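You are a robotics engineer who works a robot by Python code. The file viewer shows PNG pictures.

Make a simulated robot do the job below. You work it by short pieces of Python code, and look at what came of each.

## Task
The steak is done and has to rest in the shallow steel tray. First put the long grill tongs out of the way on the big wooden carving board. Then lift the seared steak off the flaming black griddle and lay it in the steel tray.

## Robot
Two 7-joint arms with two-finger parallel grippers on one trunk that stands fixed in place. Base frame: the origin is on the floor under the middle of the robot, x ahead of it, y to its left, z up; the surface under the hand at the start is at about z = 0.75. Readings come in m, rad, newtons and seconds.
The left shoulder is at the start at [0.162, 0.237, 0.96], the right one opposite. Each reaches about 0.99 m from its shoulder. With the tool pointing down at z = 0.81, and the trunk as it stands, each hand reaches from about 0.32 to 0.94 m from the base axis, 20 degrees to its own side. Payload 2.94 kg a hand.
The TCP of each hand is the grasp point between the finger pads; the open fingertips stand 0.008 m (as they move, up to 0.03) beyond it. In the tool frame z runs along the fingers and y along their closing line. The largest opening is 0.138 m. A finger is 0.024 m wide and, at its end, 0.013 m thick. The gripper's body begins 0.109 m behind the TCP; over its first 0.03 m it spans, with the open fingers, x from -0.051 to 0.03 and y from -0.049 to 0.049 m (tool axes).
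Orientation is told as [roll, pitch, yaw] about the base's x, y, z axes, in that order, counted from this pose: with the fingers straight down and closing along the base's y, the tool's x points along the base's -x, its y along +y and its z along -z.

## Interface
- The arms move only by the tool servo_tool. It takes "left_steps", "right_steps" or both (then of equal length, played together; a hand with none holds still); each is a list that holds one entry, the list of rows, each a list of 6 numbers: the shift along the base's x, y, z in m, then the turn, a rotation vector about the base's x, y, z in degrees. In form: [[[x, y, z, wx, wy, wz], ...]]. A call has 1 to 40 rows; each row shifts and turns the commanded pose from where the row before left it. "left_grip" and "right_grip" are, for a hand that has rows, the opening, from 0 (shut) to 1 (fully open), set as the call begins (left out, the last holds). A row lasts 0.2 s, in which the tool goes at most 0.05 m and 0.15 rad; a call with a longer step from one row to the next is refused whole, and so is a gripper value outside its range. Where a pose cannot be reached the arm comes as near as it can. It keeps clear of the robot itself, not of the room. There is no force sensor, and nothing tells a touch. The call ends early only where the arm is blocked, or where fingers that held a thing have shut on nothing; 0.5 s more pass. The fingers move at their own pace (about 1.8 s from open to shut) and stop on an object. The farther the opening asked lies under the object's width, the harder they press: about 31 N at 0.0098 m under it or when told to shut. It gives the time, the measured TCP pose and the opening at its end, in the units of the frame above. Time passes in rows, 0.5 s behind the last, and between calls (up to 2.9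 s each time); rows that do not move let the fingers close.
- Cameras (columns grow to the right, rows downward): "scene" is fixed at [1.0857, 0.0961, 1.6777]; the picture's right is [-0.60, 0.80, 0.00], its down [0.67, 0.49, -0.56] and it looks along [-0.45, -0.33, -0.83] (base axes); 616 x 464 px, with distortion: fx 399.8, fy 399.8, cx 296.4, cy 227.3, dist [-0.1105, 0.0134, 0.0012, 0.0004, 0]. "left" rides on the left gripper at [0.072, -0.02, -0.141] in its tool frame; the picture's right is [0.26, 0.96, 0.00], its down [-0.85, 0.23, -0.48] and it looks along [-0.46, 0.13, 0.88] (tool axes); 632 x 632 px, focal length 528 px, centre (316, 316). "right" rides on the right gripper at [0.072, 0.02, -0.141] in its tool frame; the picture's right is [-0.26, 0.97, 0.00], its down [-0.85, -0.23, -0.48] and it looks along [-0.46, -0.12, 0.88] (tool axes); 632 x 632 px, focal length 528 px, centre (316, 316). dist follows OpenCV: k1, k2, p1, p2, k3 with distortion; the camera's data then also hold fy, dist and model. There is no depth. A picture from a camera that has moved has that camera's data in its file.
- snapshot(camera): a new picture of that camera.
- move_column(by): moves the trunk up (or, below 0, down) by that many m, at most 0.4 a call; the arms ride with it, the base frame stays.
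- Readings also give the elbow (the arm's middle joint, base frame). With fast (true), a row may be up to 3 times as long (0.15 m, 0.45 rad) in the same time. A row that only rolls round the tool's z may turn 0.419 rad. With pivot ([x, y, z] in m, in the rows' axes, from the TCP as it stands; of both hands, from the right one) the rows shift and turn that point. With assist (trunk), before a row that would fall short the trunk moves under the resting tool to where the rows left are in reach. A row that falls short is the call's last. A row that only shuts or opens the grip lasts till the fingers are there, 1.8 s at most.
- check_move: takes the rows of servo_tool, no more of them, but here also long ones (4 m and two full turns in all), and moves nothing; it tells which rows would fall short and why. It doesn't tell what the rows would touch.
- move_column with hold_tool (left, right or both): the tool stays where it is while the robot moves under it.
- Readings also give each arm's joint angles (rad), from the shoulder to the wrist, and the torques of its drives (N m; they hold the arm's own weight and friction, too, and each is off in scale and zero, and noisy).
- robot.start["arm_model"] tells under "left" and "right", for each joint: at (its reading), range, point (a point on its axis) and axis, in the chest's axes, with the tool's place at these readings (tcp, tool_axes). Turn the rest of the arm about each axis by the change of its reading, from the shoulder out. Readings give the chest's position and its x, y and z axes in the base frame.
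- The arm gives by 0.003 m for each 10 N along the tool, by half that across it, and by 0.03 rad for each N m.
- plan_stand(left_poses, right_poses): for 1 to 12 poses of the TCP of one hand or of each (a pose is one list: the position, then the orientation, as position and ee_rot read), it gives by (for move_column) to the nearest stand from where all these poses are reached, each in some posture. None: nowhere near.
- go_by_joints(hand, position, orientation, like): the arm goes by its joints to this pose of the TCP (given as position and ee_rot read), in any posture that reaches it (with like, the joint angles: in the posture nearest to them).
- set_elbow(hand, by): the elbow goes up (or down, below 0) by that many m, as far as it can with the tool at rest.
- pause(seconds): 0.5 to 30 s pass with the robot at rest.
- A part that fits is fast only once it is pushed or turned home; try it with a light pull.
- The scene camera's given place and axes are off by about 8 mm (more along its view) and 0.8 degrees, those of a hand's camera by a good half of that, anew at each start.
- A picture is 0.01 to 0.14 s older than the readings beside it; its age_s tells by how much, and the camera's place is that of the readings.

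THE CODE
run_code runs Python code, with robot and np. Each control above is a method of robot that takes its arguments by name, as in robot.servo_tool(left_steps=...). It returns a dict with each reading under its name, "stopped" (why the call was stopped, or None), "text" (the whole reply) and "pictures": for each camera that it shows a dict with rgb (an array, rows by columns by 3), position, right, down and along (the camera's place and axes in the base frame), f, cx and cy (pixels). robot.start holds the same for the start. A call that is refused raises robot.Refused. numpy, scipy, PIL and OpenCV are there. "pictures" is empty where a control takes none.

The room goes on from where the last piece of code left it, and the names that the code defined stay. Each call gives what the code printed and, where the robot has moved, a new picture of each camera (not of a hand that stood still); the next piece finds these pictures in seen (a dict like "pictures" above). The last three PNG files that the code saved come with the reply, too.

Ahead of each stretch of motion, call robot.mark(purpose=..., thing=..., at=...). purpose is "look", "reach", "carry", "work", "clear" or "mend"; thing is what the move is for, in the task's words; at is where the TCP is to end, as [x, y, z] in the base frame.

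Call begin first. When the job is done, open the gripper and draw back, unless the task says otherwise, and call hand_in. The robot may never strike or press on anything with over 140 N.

Request:
begin()

```text
The code runs in /workdir/runs/start0.
time_s: 0.0
left_position: [0.5098, -0.0239, 1.0934]
left_ee_rot: [0.0, 0.0, 0.001]
left_finger_gap: 0.1379
left_joint angles: [2.454, 0.754, -0.951, 1.613, 2.269, -2.011, 1.696]
left_joint torques: [27.37, 8.04, 8.88, -2.93, -1.33, 0.04, 0.14]
left_elbow: [0.4599, 0.2909, 1.1846]
right_position: [0.406, -0.5435, 1.0897]
right_ee_rot: [0.0, -0.001, 0.0]
right_finger_gap: 0.1379
right_joint angles: [1.018, 2.435, -0.23, 1.67, 2.412, -1.986, 0.185]
right_joint torques: [4.22, 12.35, 7.96, -5.96, -0.91, -0.07, -0.09]
right_elbow: [0.0858, -0.5149, 1.1857]
trunk travel left (down, up): [-0.107, 0.627]
chest position: [0.1179, 0.0001, 0.9361]
chest axes: [[0.9449, 0.0001, -0.3275], [0.0, 1.0, 0.0003], [0.3275, -0.0003, 0.9449]]
at 0 s; pictures: scene, right, left
```

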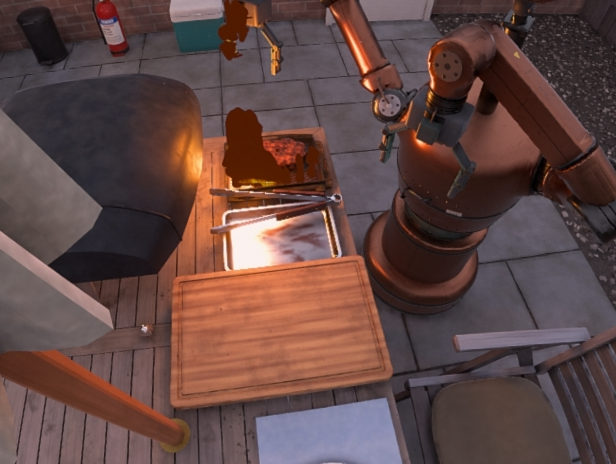

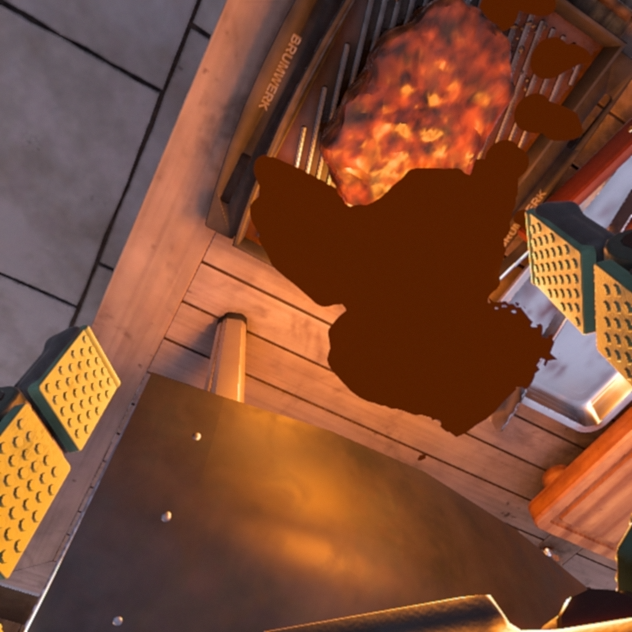

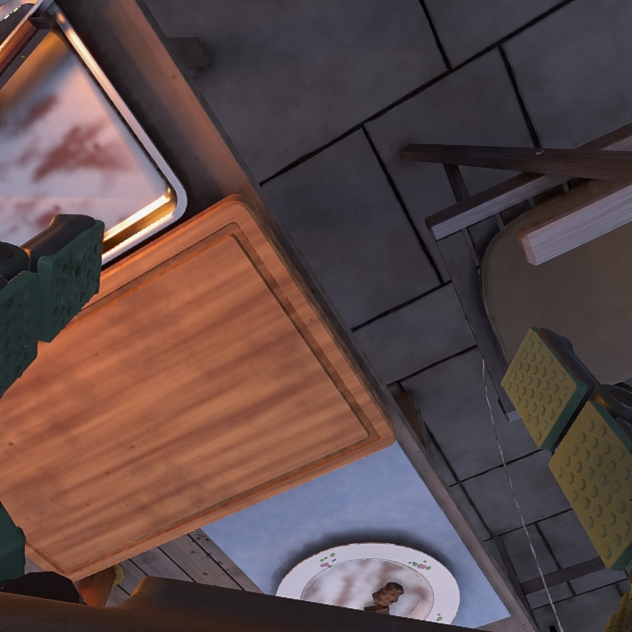

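```python
from PIL import Image
import cv2
print(robot.start.keys())
for k,p in robot.start['pictures'].items():
    print(k,{a:(b if a!='rgb' else b.shape) for a,b in p.items()})
print(robot.start['arm_model'])
S=robot.start['pictures']
def crop(p,box,s,name):
    im=Image.fromarray(p['rgb'] if isinstance(p,dict) else p).crop(box); im=im.resize((int(im.width*s),int(im.height*s)),Image.LANCZOS); im.save(name)
crop(S['scene'],(180,90,400,300),5,'a.png')
crop(S['right'],(0,0,632,632),1.8,'b.png')
crop(S['scene'],(0,0,616,464),2,'c.png')
```

```text
dict_keys(['stopped', 'text', 'time_s', 'left_position', 'left_ee_rot', 'left_finger_gap', 'left_joint angles', 'left_joint torques', 'left_elbow', 'right_position', 'right_ee_rot', 'right_finger_gap', 'right_joint angles', 'right_joint torques', 'right_elbow', 'trunk travel left (down, up)', 'chest position', 'chest axes', 'pictures', 'arm_model'])
scene {'position': array([1.0857, 0.0961, 1.6777]), 'right': array([-0.596,  0.803,  0.   ]), 'down': array([ 0.6668,  0.4949, -0.5572]), 'along': array([-0.4474, -0.332 , -0.8304]), 'f': 399.8, 'cx': 296.4, 'cy': 227.3, 'fy': 399.8, 'dist': array([-0.1105,  0.0134,  0.0012,  0.0004,  0.    ]), 'model': 'radial', 'age_s': 0.037, 'rgb': (464, 616, 3)}
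right {'position': array([ 0.3329, -0.524 ,  1.232 ]), 'right': array([0.2628, 0.9648, 0.0014]), 'down': array([ 0.849 , -0.2319,  0.4749]), 'along': array([ 0.4585, -0.1236, -0.8801]), 'f': 528.1, 'cx': 316.0, 'cy': 316.0, 'age_s': 0.047, 'rgb': (632, 632, 3)}
left {'position': array([ 0.4357, -0.044 ,  1.2353]), 'right': array([-2.623e-01,  9.649e-01,  7.000e-04]), 'down': array([0.8493, 0.2306, 0.4748]), 'along': array([ 0.458 ,  0.1251, -0.8801]), 'f': 528.1, 'cx': 316.0, 'cy': 316.0, 'age_s': 0.027, 'rgb': (632, 632, 3)}
{'left': {'at': [2.45341, 0.75346, -0.95173, 1.61338, 2.26806, -2.0101, 1.69646], 'range': [[-1.15192, 2.96706], [-0.40143, 2.56563], [-2.56563, 2.56563], [0.03491, 2.51327], [-2.86234, 2.86234], [-2.00713, 2.00713], [-3.00197, 3.00197]], 'point': [[0.0196, 0.1752, 0.0], [0.0335, 0.2377, 0.037], [0.0976, 0.2617, 0.1261], [0.2401, 0.2895, 0.3465], [0.2307, 0.1957, 0.4125], [0.2342, -0.0235, 0.5196], [0.2522, -0.0235, 0.4676]], 'axis': [[0.0, -0.9554, -0.2952], [-0.7727, -0.1874, 0.6065], [-0.5707, -0.2135, -0.7929], [0.7906, -0.4038, -0.4603], [0.2461, 0.8979, -0.365], [-0.9375, 0.1249, -0.3248], [-0.3273, 0.0002, 0.9449]], 'slides': [False, False, False, False, False, False, False], 'tcp': [0.3184, -0.0235, 0.2767], 'tool_axes': [[-0.9449, -0.0005, -0.3273], [-0.0004, 1.0, -0.0003], [0.3273, -0.0002, -0.9449]]}, 'right': {'at': [1.017, 2.43543, -0.23108, 1.67028, 2.4117, -1.98566, 0.185], 'range': [[-1.15192, 2.96706], [-0.40143, 2.56563], [-2.56563, 2.56563], [0.03491, 2.51327], [-2.86234, 2.86234], [-2.00713, 2.00713], [-3.00197, 3.00197]], 'point': [[0.0196, -0.1746, 0.0001], [0.0381, -0.2455, 0.01], [-0.013, -0.3268, 0.0683], [-0.1109, -0.5134, 0.2273], [-0.0438, -0.5172, 0.3206], [0.1364, -0.5418, 0.4833], [0.1544, -0.5419, 0.4313]], 'axis': [[-0.0002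, -0.9552, 0.2958], [-0.5256, -0.2515, -0.8127], [-0.4554, -0.7237, 0.5185], [-0.5791, 0.6832, 0.4449], [0.718, 0.169, 0.6752], [0.1742, -0.9828, 0.0609], [0.3273, -0.0005, -0.9449]], 'slides': [False, False, False, False, False, False, False], 'tcp': [0.2205, -0.542, 0.2404], 'tool_axes': [[-0.9449, -0.0006, -0.3273], [-0.0004, 1.0, -0.0007], [0.3273, -0.0005, -0.9449]]}}
at 0 s; pictures: a.png, b.png, c.png
```

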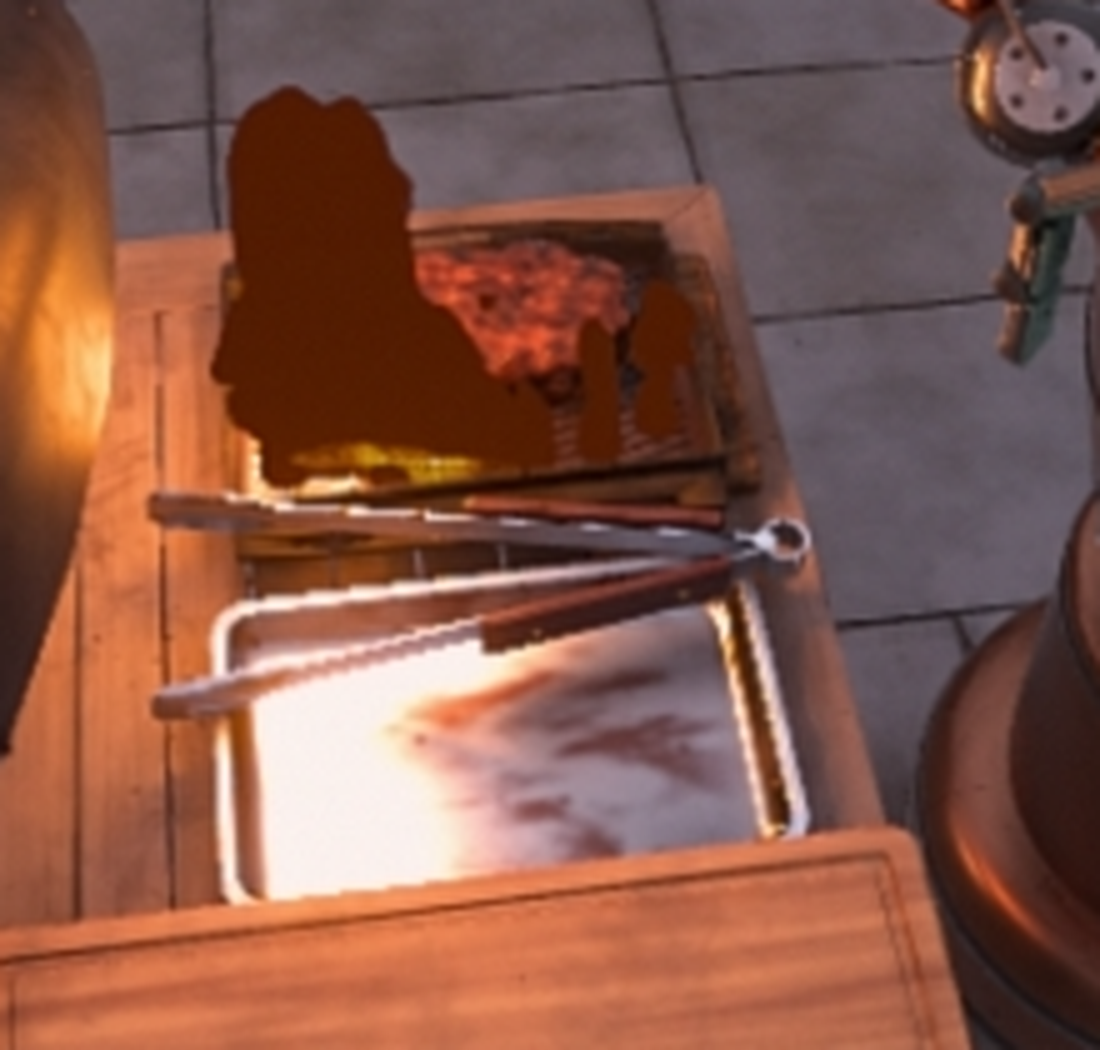

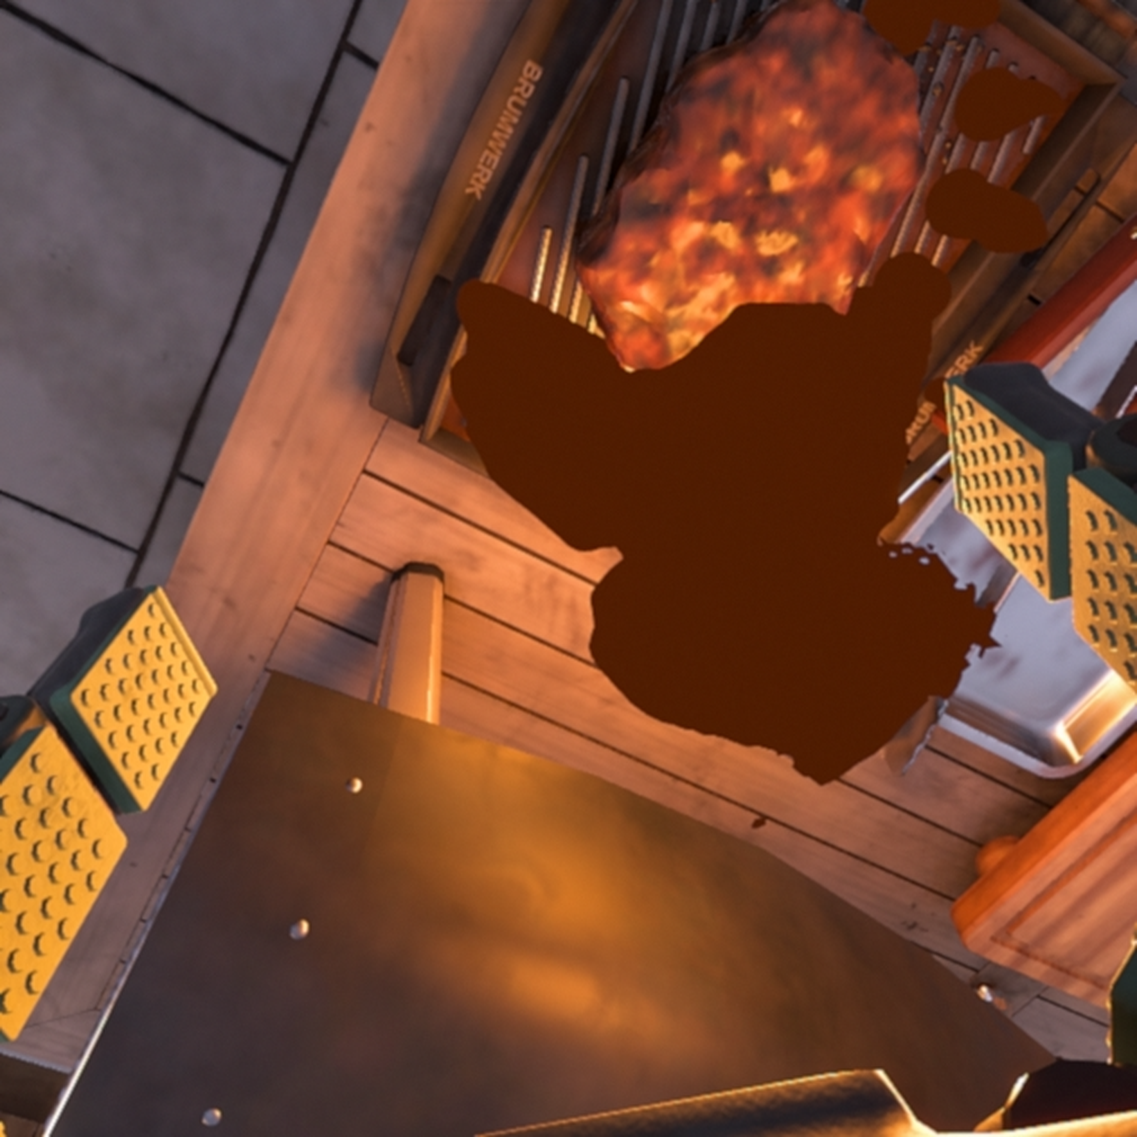

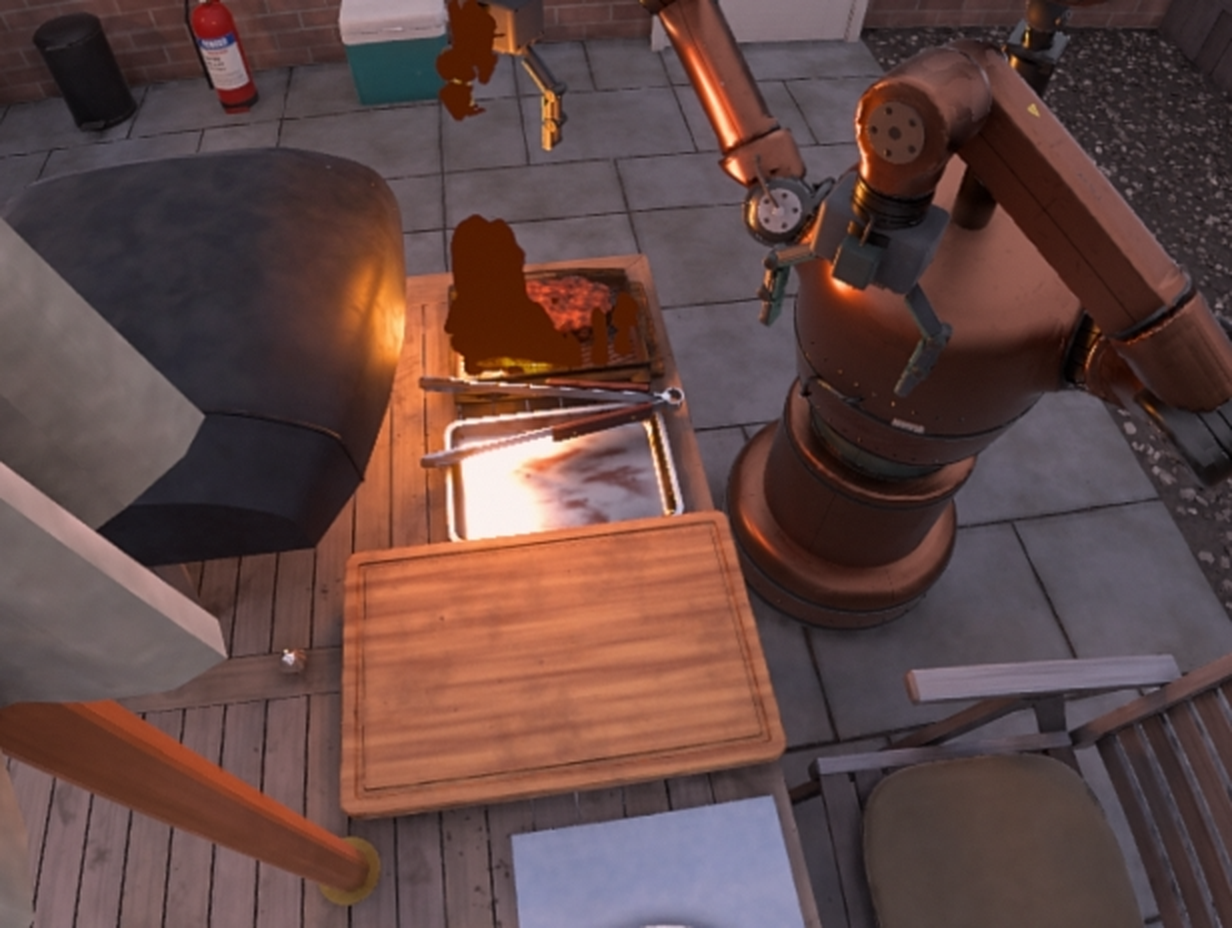

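```python
def ray(p,u,v):
    if 'dist' in p:
        K=np.array([[p['f'],0,p['cx']],[0,p.get('fy',p['f']),p['cy']],[0,0,1]])
        x,y=cv2.undistortPoints(np.array([[[u,v]]],float),K,np.array(p['dist']))[0,0]
    else:
        x=(u-p['cx'])/p['f']; y=(v-p['cy'])/p['f']
    d=p['along']+x*p['right']+y*p['down']; return np.array(p['position']),d/np.linalg.norm(d)
def onz(p,u,v,z):
    o,d=ray(p,u,v); return o+d*(z-o[2])/d[2]
def proj(p,P):
    P=np.atleast_2d(P)-p['position']
    x=P@p['right']/(P@p['along']); y=P@p['down']/(P@p['along'])
    if 'dist' in p:
        k1,k2,p1,p2,k3=p['dist']; r=x*x+y*y; f=1+k1*r+k2*r*r+k3*r**3
        x,y=x*f+2*p1*x*y+p2*(r+2*x*x), y*f+p1*(r+2*y*y)+2*p2*x*y
    return np.stack([p['cx']+p['f']*x,p['cy']+p['f']*y],-1)
def tri(*obs):
    A=np.zeros((3,3));b=np.zeros(3);rs=[]
    for p,u,v in obs:
        o,d=ray(p,u,v);M=np.eye(3)-np.outer(d,d);A+=M;b+=M@o;rs.append((o,M))
    X=np.linalg.solve(A,b);return X.round(4),[round(float(np.linalg.norm(M@(X-o))),4) for o,M in rs]
def ortho(p,z,xr,yr,res=0.0005,name=None,grid=True):
    # picture: up = +x, left = +y
    xs=np.arange(xr[1],xr[0],-res); ys=np.arange(yr[1],yr[0],-res)
    X,Y=np.meshgrid(xs,ys,indexing='ij')
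    uv=proj(p,np.stack([X.ravel(),Y.ravel(),np.full(X.size,z)],-1)).reshape(X.shape+(2,)).astype(np.float32)
    im=cv2.remap(p['rgb'],uv[...,0],uv[...,1],cv2.INTER_CUBIC)
    if grid:
        for x in np.arange(np.ceil(xr[0]/0.05)*0.05,xr[1],0.05):
            r=int(round((xr[1]-x)/res)); cv2.line(im,(0,r),(im.shape[1],r),(0,255,255),1); cv2.putText(im,'%.2f'%x,(2,r-2),0,0.45,(0,255,0),1)
        for y in np.arange(np.ceil(yr[0]/0.05)*0.05,yr[1],0.05):
            c=int(round((yr[1]-y)/res)); cv2.line(im,(c,0),(c,im.shape[0]),(0,255,255),1); cv2.putText(im,'%.2f'%y,(c+2,12),0,0.45,(0,255,0),1)
    if name: Image.fromarray(im).save(name)
    return im
sn=[robot.snapshot(camera='scene') for i in range(4)]
print(sn[0].keys(), [s.get('time_s') for s in sn])
rn=[robot.snapshot(camera='right') for i in range(4)]
Image.fromarray(np.vstack([np.hstack([cv2.resize(s['pictures']['scene']['rgb'][80:290,180:390],None,fx=3,fy=3,interpolation=cv2.INTER_CUBIC) for s in sn[i:i+2]]) for i in (0,2)])).save('a.png')
Image.fromarray(np.vstack([np.hstack([s['pictures']['right']['rgb'] for s in rn[i:i+2]]) for i in (0,2)])).save('b.png')
ortho(S['scene'],0.77,(0.2,1.1),(-0.75,0.35),0.001,'c.png')
```

```text
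dict_keys(['stopped', 'text', 'taken', 'pictures']) [None, None, None, None]
at 0 s; pictures: a.png, b.png, c.png
```

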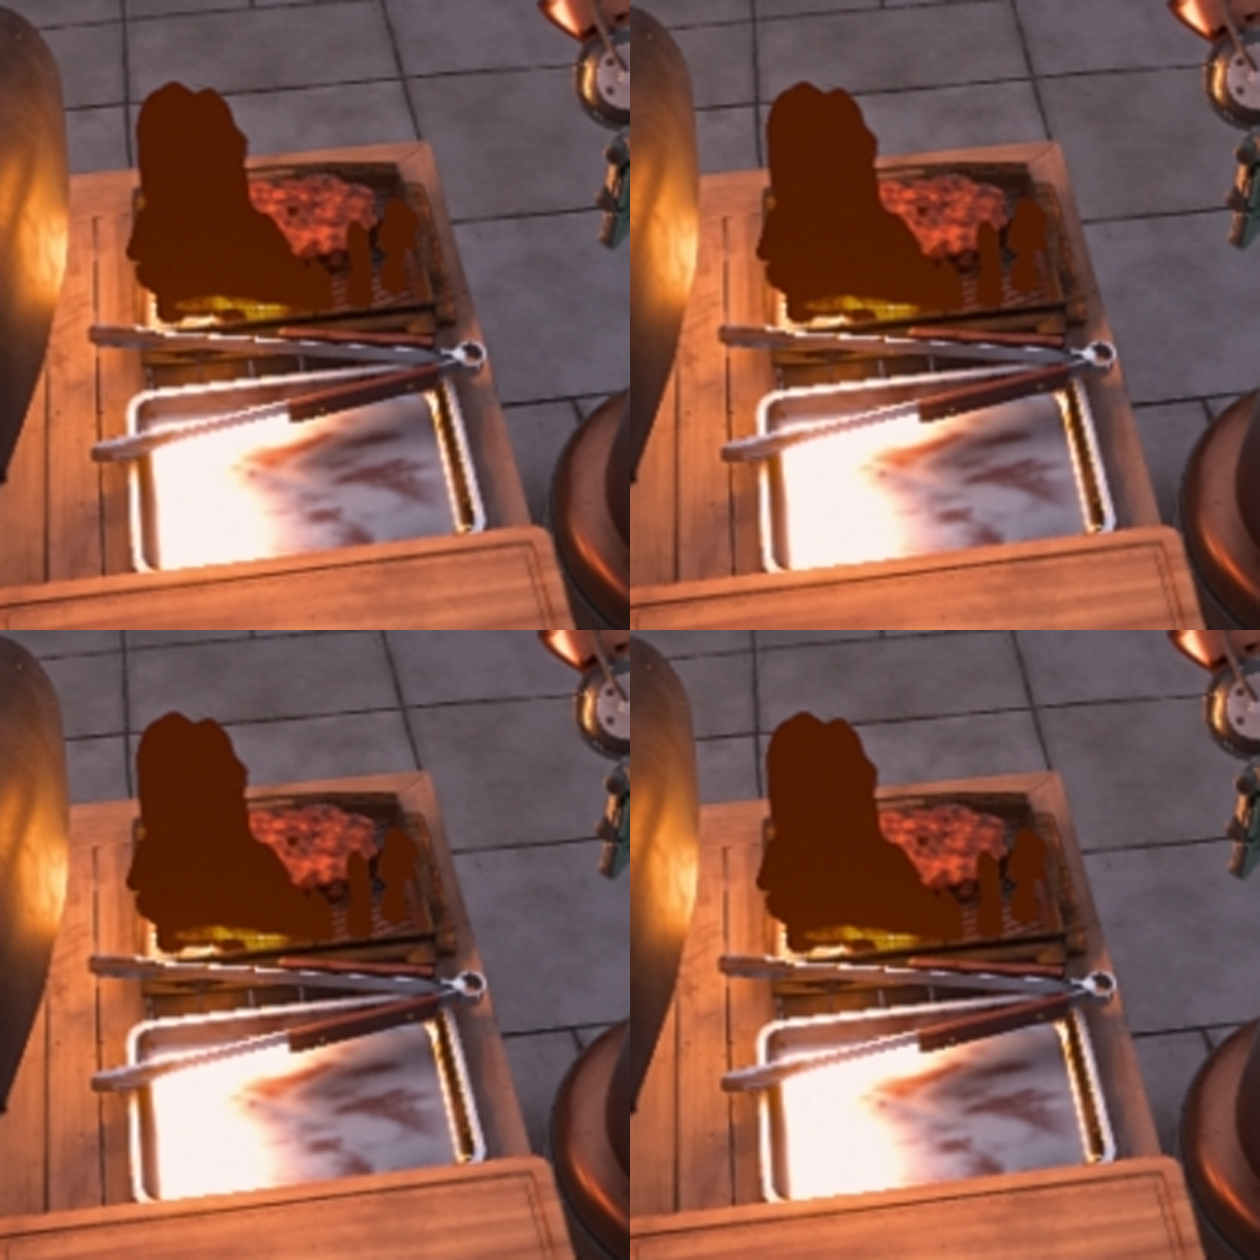

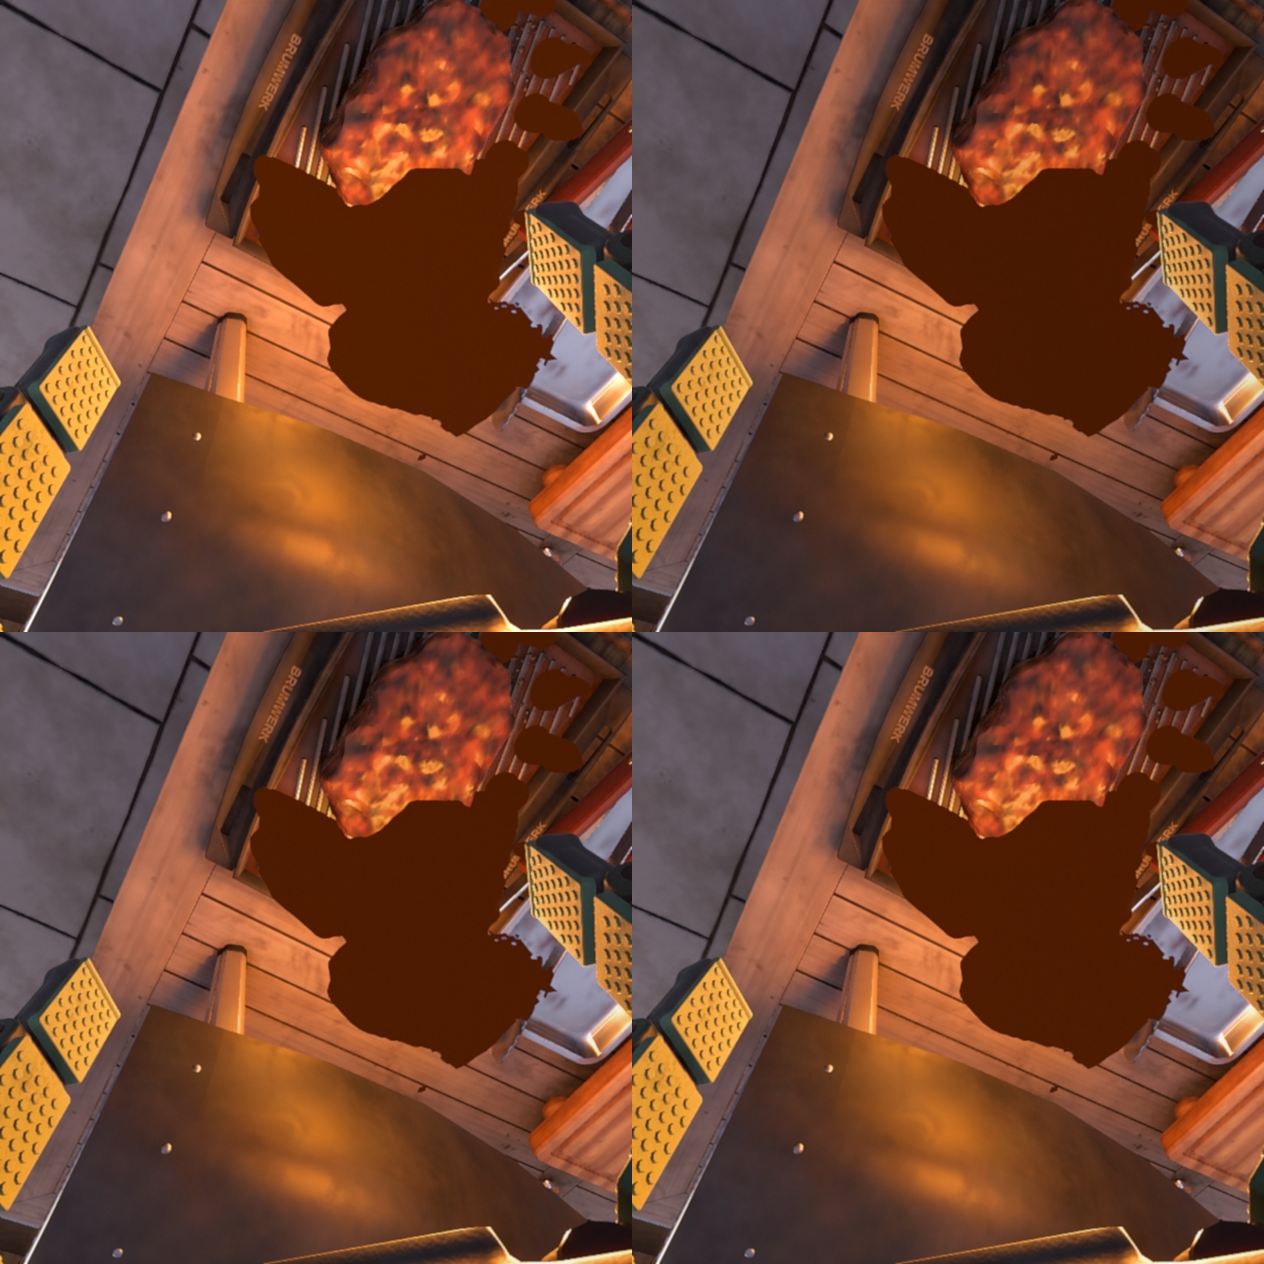

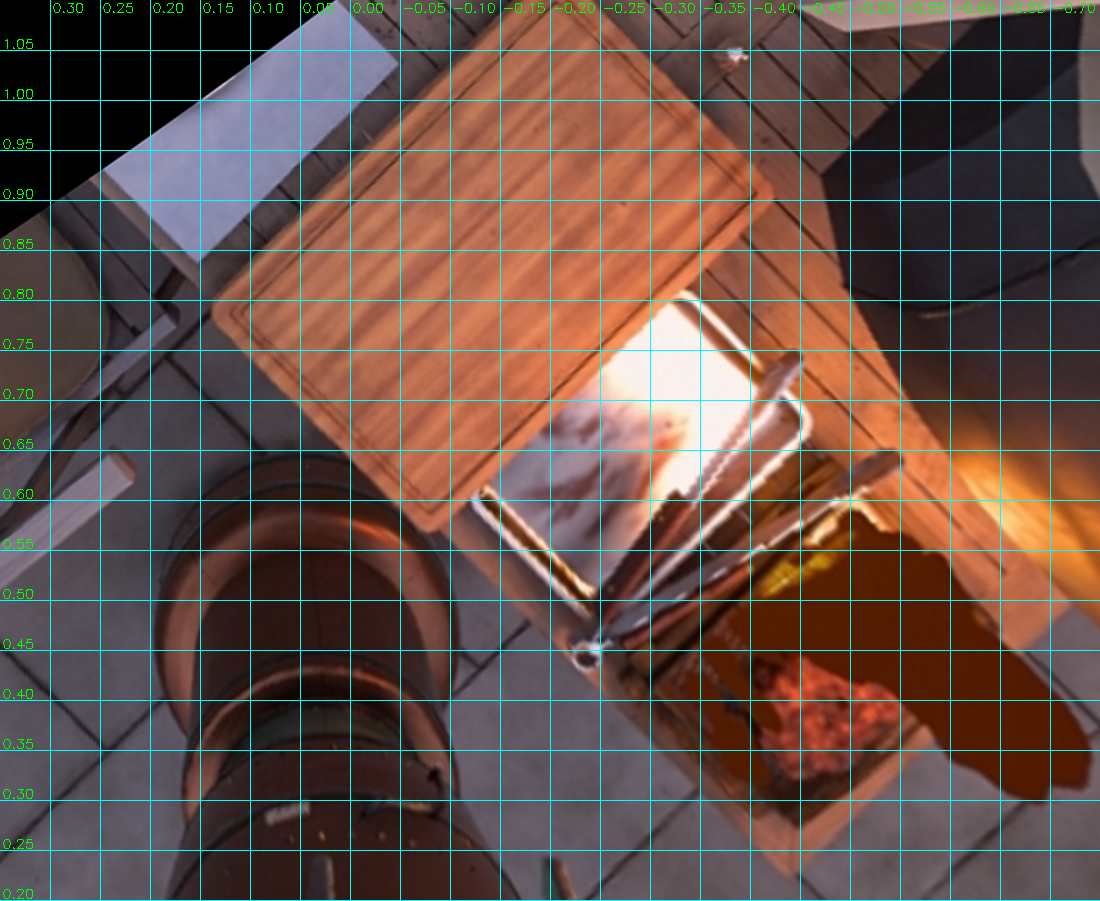

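```python
def cropg(p,box,s,name,step=20,pts=None,gamma=1.0):
    rgb=p['rgb'] if isinstance(p,dict) else p
    rgb=(255*(rgb/255.)**gamma).astype(np.uint8)
    im=np.array(Image.fromarray(rgb).crop(box).resize((int((box[2]-box[0])*s),int((box[3]-box[1])*s)),Image.BICUBIC))
    for u in range(int(np.ceil(box[0]/step)*step),box[2],step):
        c=int((u-box[0]+.5)*s); cv2.line(im,(c,0),(c,8),(0,255,0),1); cv2.putText(im,str(u),(c-10,20),0,0.4,(0,255,0),1)
        for v in range(int(np.ceil(box[1]/step)*step),box[3],step):
            cv2.circle(im,(c,int((v-box[1]+.5)*s)),1,(0,255,255),-1)
    for v in range(int(np.ceil(box[1]/step)*step),box[3],step):
        r=int((v-box[1]+.5)*s); cv2.line(im,(0,r),(8,r),(0,255,0),1); cv2.putText(im,str(v),(10,r+4),0,0.4,(0,255,0),1)
    if pts is not None:
        for u,v in pts: cv2.drawMarker(im,(int((u-box[0]+.5)*s),int((v-box[1]+.5)*s)),(0,255,0),cv2.MARKER_CROSS,10,1)
    Image.fromarray(im).save(name)
cropg(S['left'],(0,0,280,280),4,'a.png',gamma=0.7)
cropg(S['right'],(400,0,632,280),4.5,'b.png',gamma=0.7)
cropg(S['scene'],(200,120,380,280),7,'c.png',step=10,gamma=0.7)
```

```text
at 0 s; pictures: a.png, b.png, c.png
```

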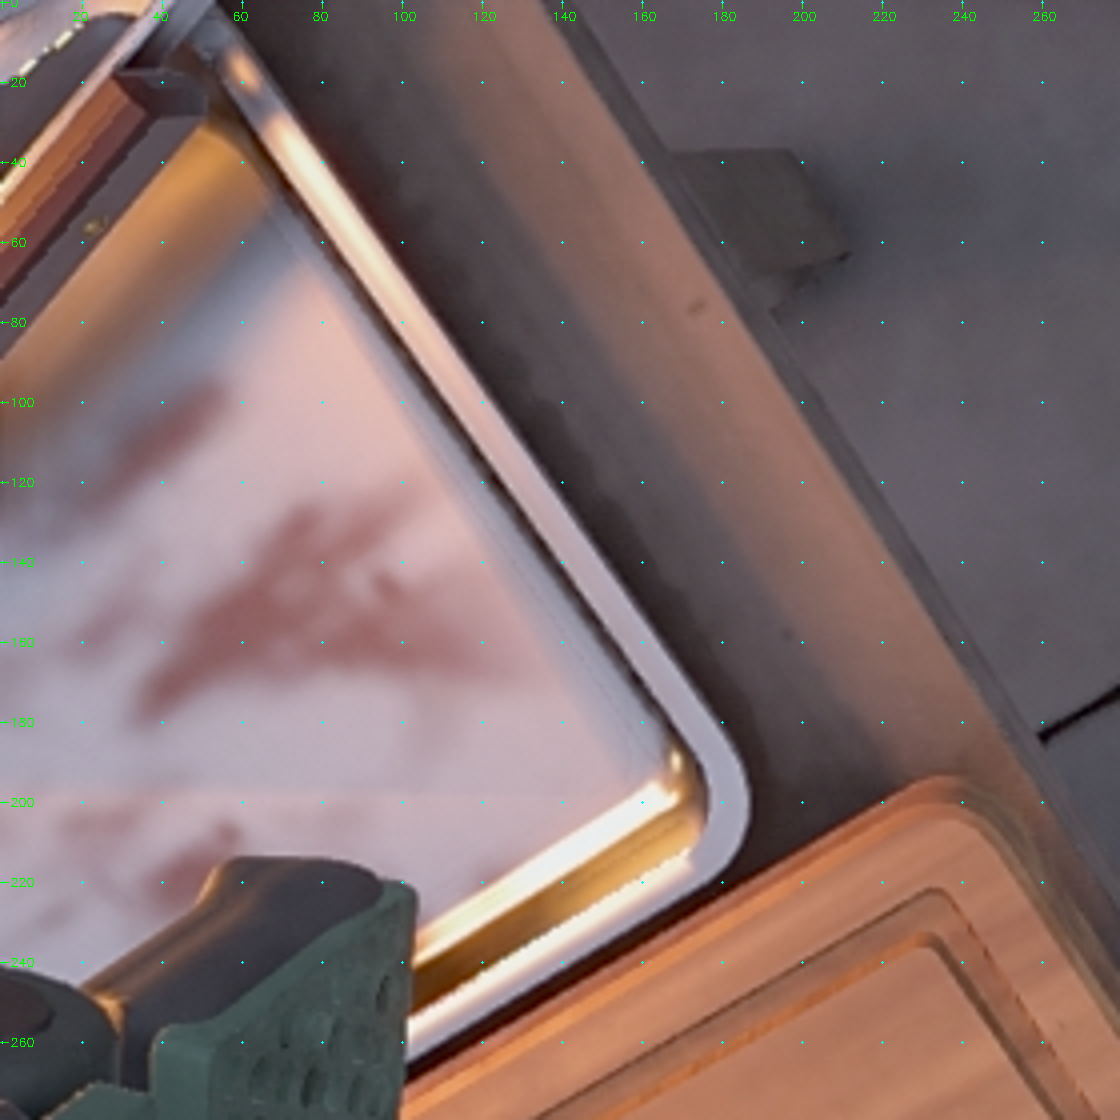

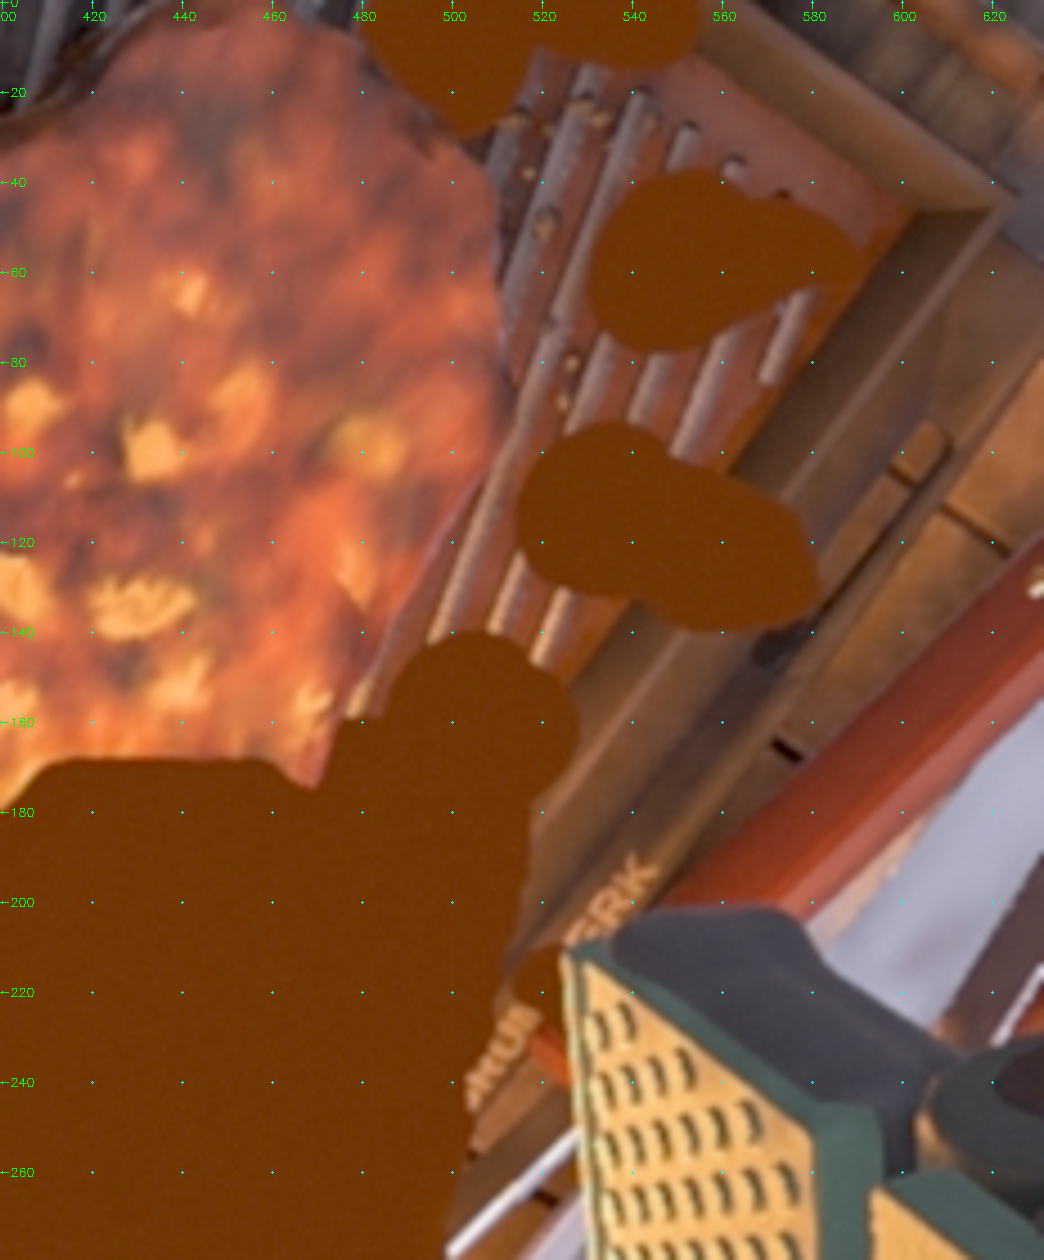

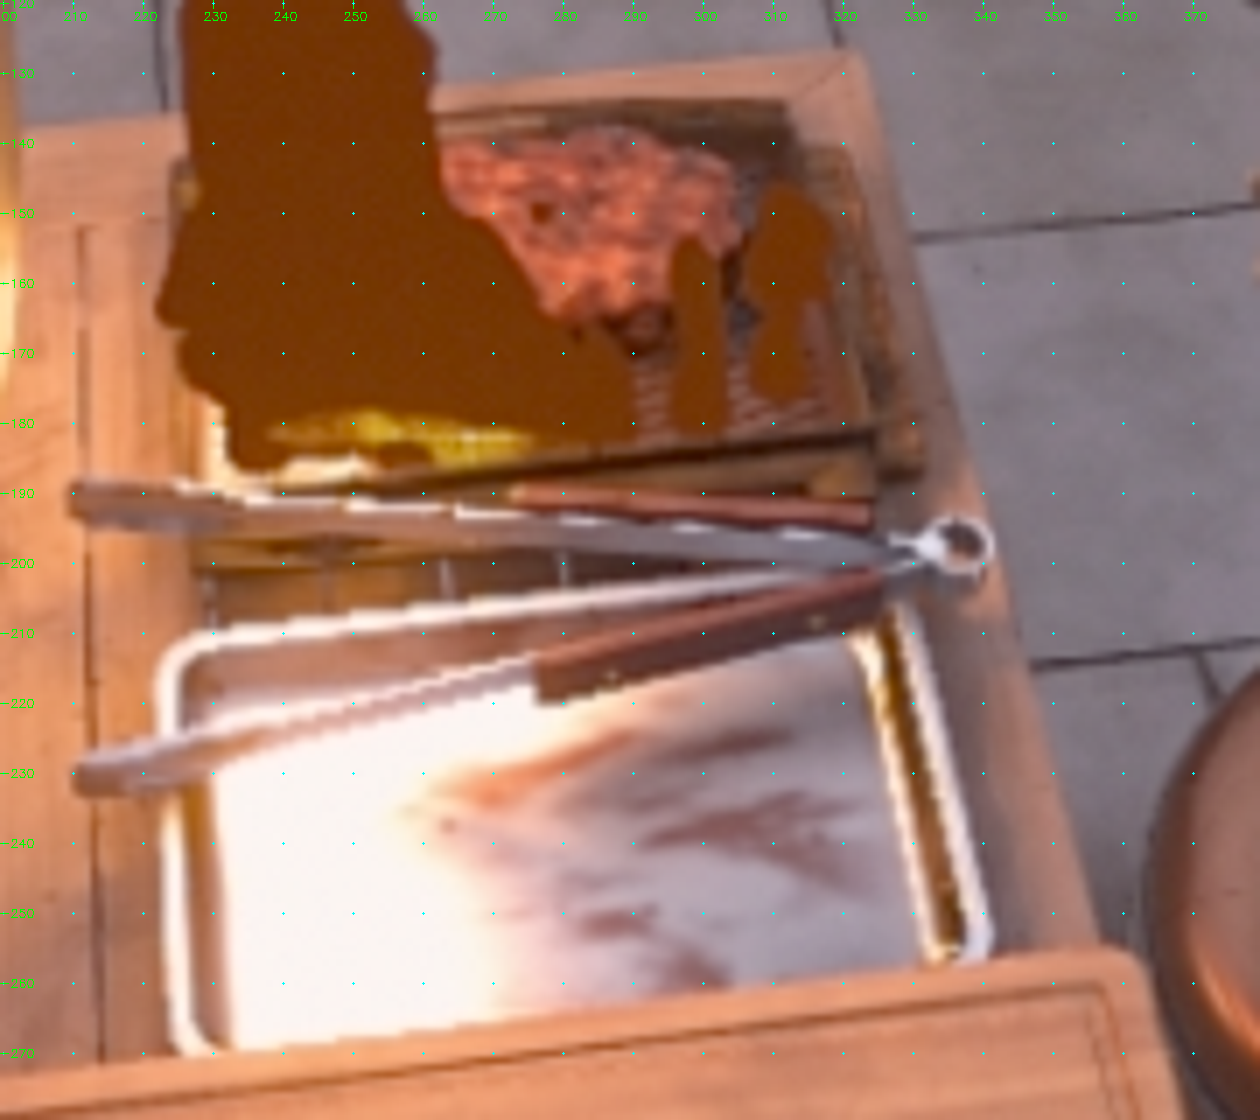

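```python
sc,L,R=S['scene'],S['left'],S['right']
print('rivet',tri((sc,316.3,208.4),(L,23,56)))
print('groove corner',tri((sc,357.5,260),(L,234,221)))
print('tray corner',tri((sc,340.5,255.5),(L,186,205)))
print('stain',tri((sc,292,240),(L,34,178)))
print('griddle corner',tri((sc,324,181),(R,624,44)))
cropg(S['left'],(0,380,450,632),2.6,'a.png',gamma=0.7)
cropg(S['right'],(430,360,632,600),4.5,'b.png',gamma=0.7)
cropg(S['scene'],(130,240,410,420),4.5,'c.png',step=10,gamma=0.8)
```

```text
rivet (array([ 0.5127, -0.2602,  0.7726]), [0.0012, 0.0012])
groove corner (array([ 0.5952, -0.0745,  0.79  ]), [0.0, 0.0])
tray corner (array([ 0.5992, -0.1209,  0.7699]), [0.0005, 0.0005])
stain (array([ 0.6212, -0.2649,  0.7396]), [0.0013, 0.0013])
griddle corner (array([ 0.4085, -0.2976,  0.7679]), [0.0053, 0.0053])
at 0 s; pictures: a.png, b.png, c.png
```

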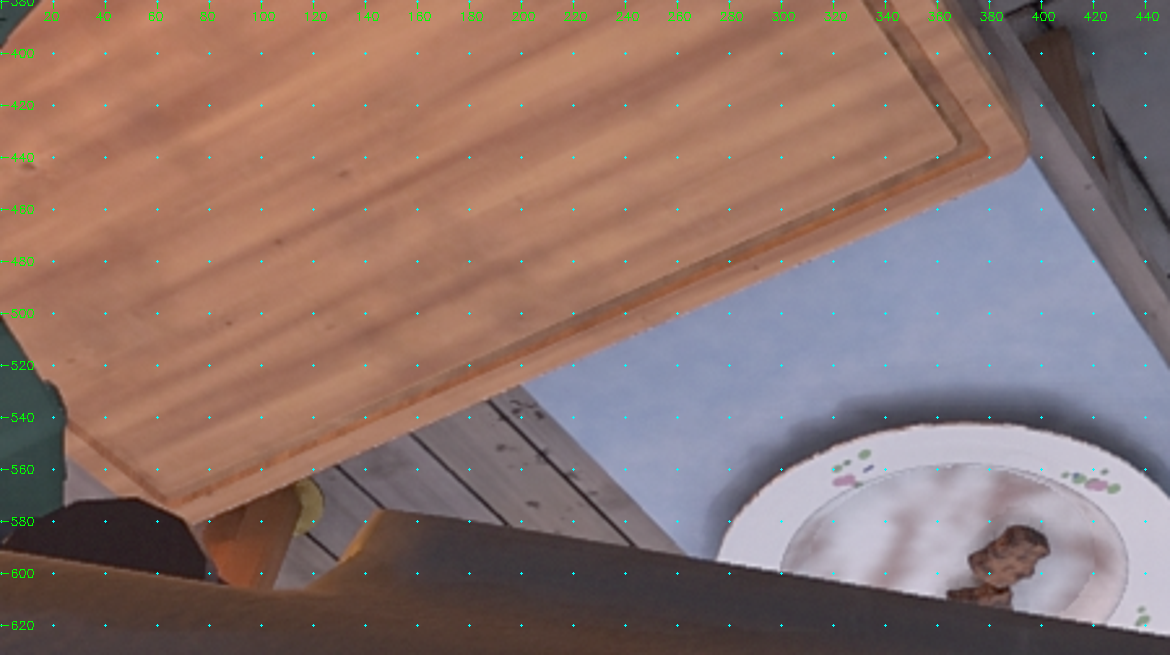

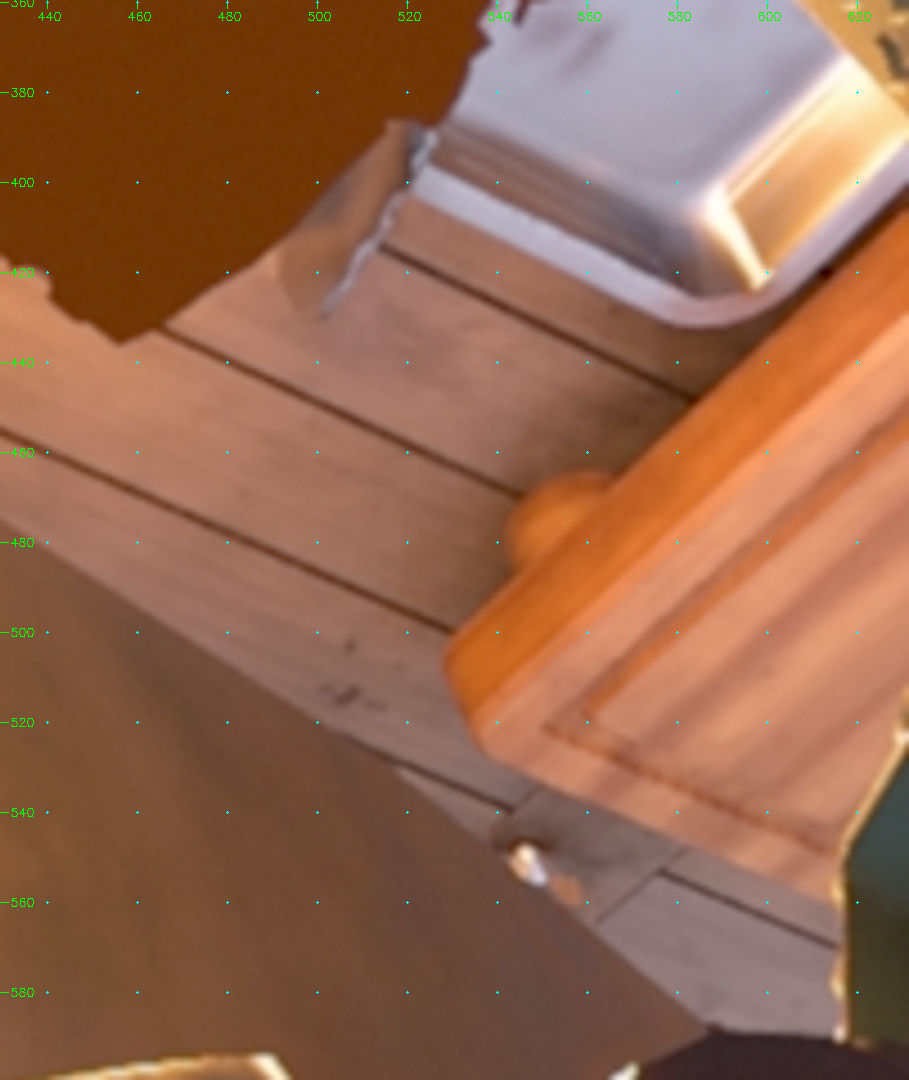

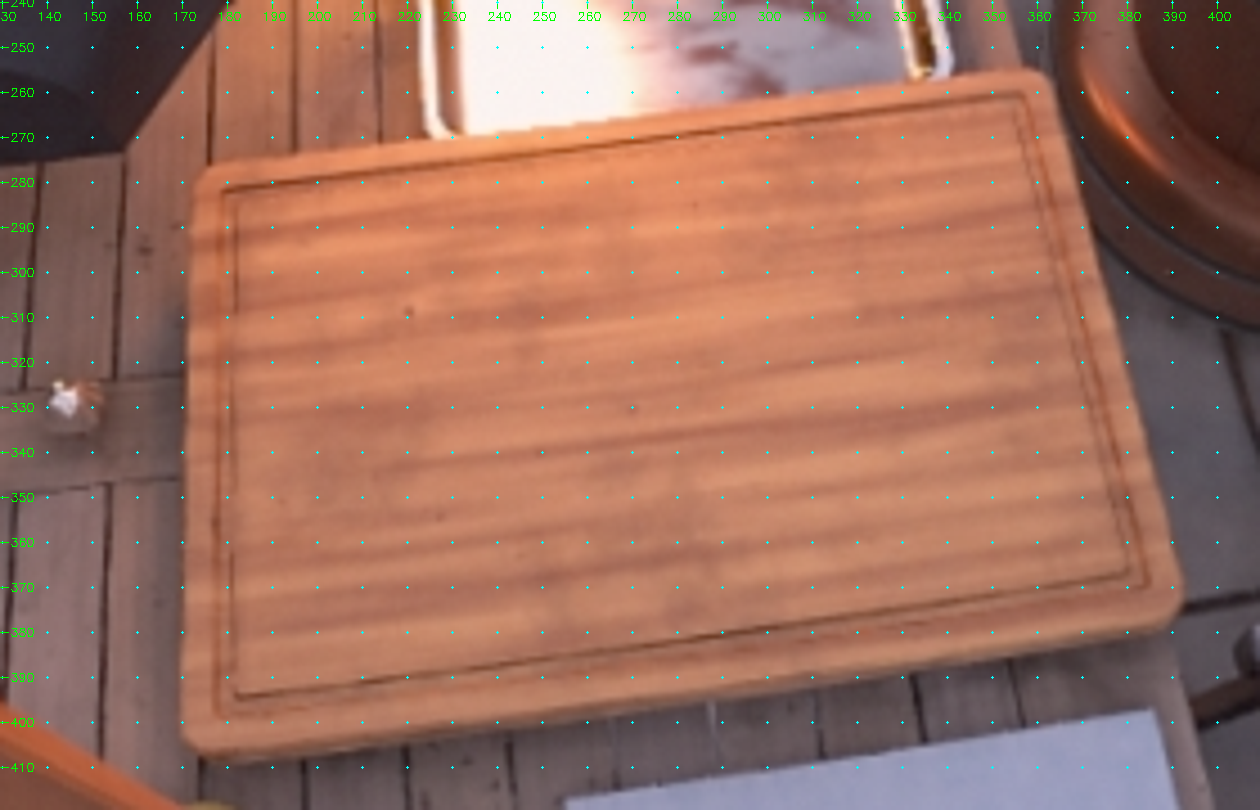

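```python
print('groove c2',tri((sc,385,370),(L,380,437)))
print('groove c2 inner',tri((sc,380.5,366.5),(L,368,435)))
print('groove c3',tri((sc,177.5,399),(L,64,574)))
print('groove c4',tri((sc,178.5,281.5),(R,550,521)))
print('knot',tri((sc,220.4,308.7),(L,10.5,443.5)))
print('knot2',tri((sc,270,330.5),(L,131.5,446.5)))
print('tongtip',tri((sc,210,231),(R,497,426)))
print('thing',tri((sc,144,328),(R,547,551)))
for n,(u,v) in dict(ring=(336.5,197.5),hinge=(328,199),tipA=(209.5,191),tipB=(210,231),wA=(273,191),wB=(276,217),wA0=(323,194),wB0=(325,204)).items():
    print(n,onz(sc,u,v,0.778).round(4))
ortho(L,0.78,(0.3,0.9),(-0.6,0.1),0.0007,'a.png')
ortho(R,0.78,(0.3,0.9),(-0.7,0.0),0.0007,'b.png')
ortho(sc,0.78,(0.3,0.9),(-0.7,0.0),0.0007,'c.png')
```

```text
groove c2 (array([0.7935, 0.1234, 0.7913]), [0.0024, 0.0024])
groove c2 inner (array([0.7934, 0.1105, 0.7923]), [0.0014, 0.0014])
groove c3 (array([ 1.1106, -0.196 ,  0.7973]), [0.0016, 0.0016])
groove c4 (array([ 0.9099, -0.3917,  0.7918]), [0.0044, 0.0044])
knot (array([ 0.9028, -0.2613,  0.7966]), [0.001, 0.001])
knot2 (array([ 0.8737, -0.1347,  0.7957]), [0.0014, 0.0014])
tongtip (array([ 0.7512, -0.4361,  0.7852]), [0.004, 0.004])
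thing (array([ 1.0396, -0.3891,  0.7438]), [0.0114, 0.0114])
ring [ 0.4503 -0.2327  0.778 ]
hinge [ 0.4693 -0.2492  0.778 ]
tipA [ 0.6494 -0.5422  0.778 ]
tipB [ 0.75   -0.4443  0.778 ]
wA [ 0.5398 -0.3932  0.778 ]
wB [ 0.607  -0.3292  0.778 ]
wA0 [ 0.4628 -0.2709  0.778 ]
wB0 [ 0.4892 -0.246   0.778 ]
at 0 s; pictures: a.png, b.png, c.png
```

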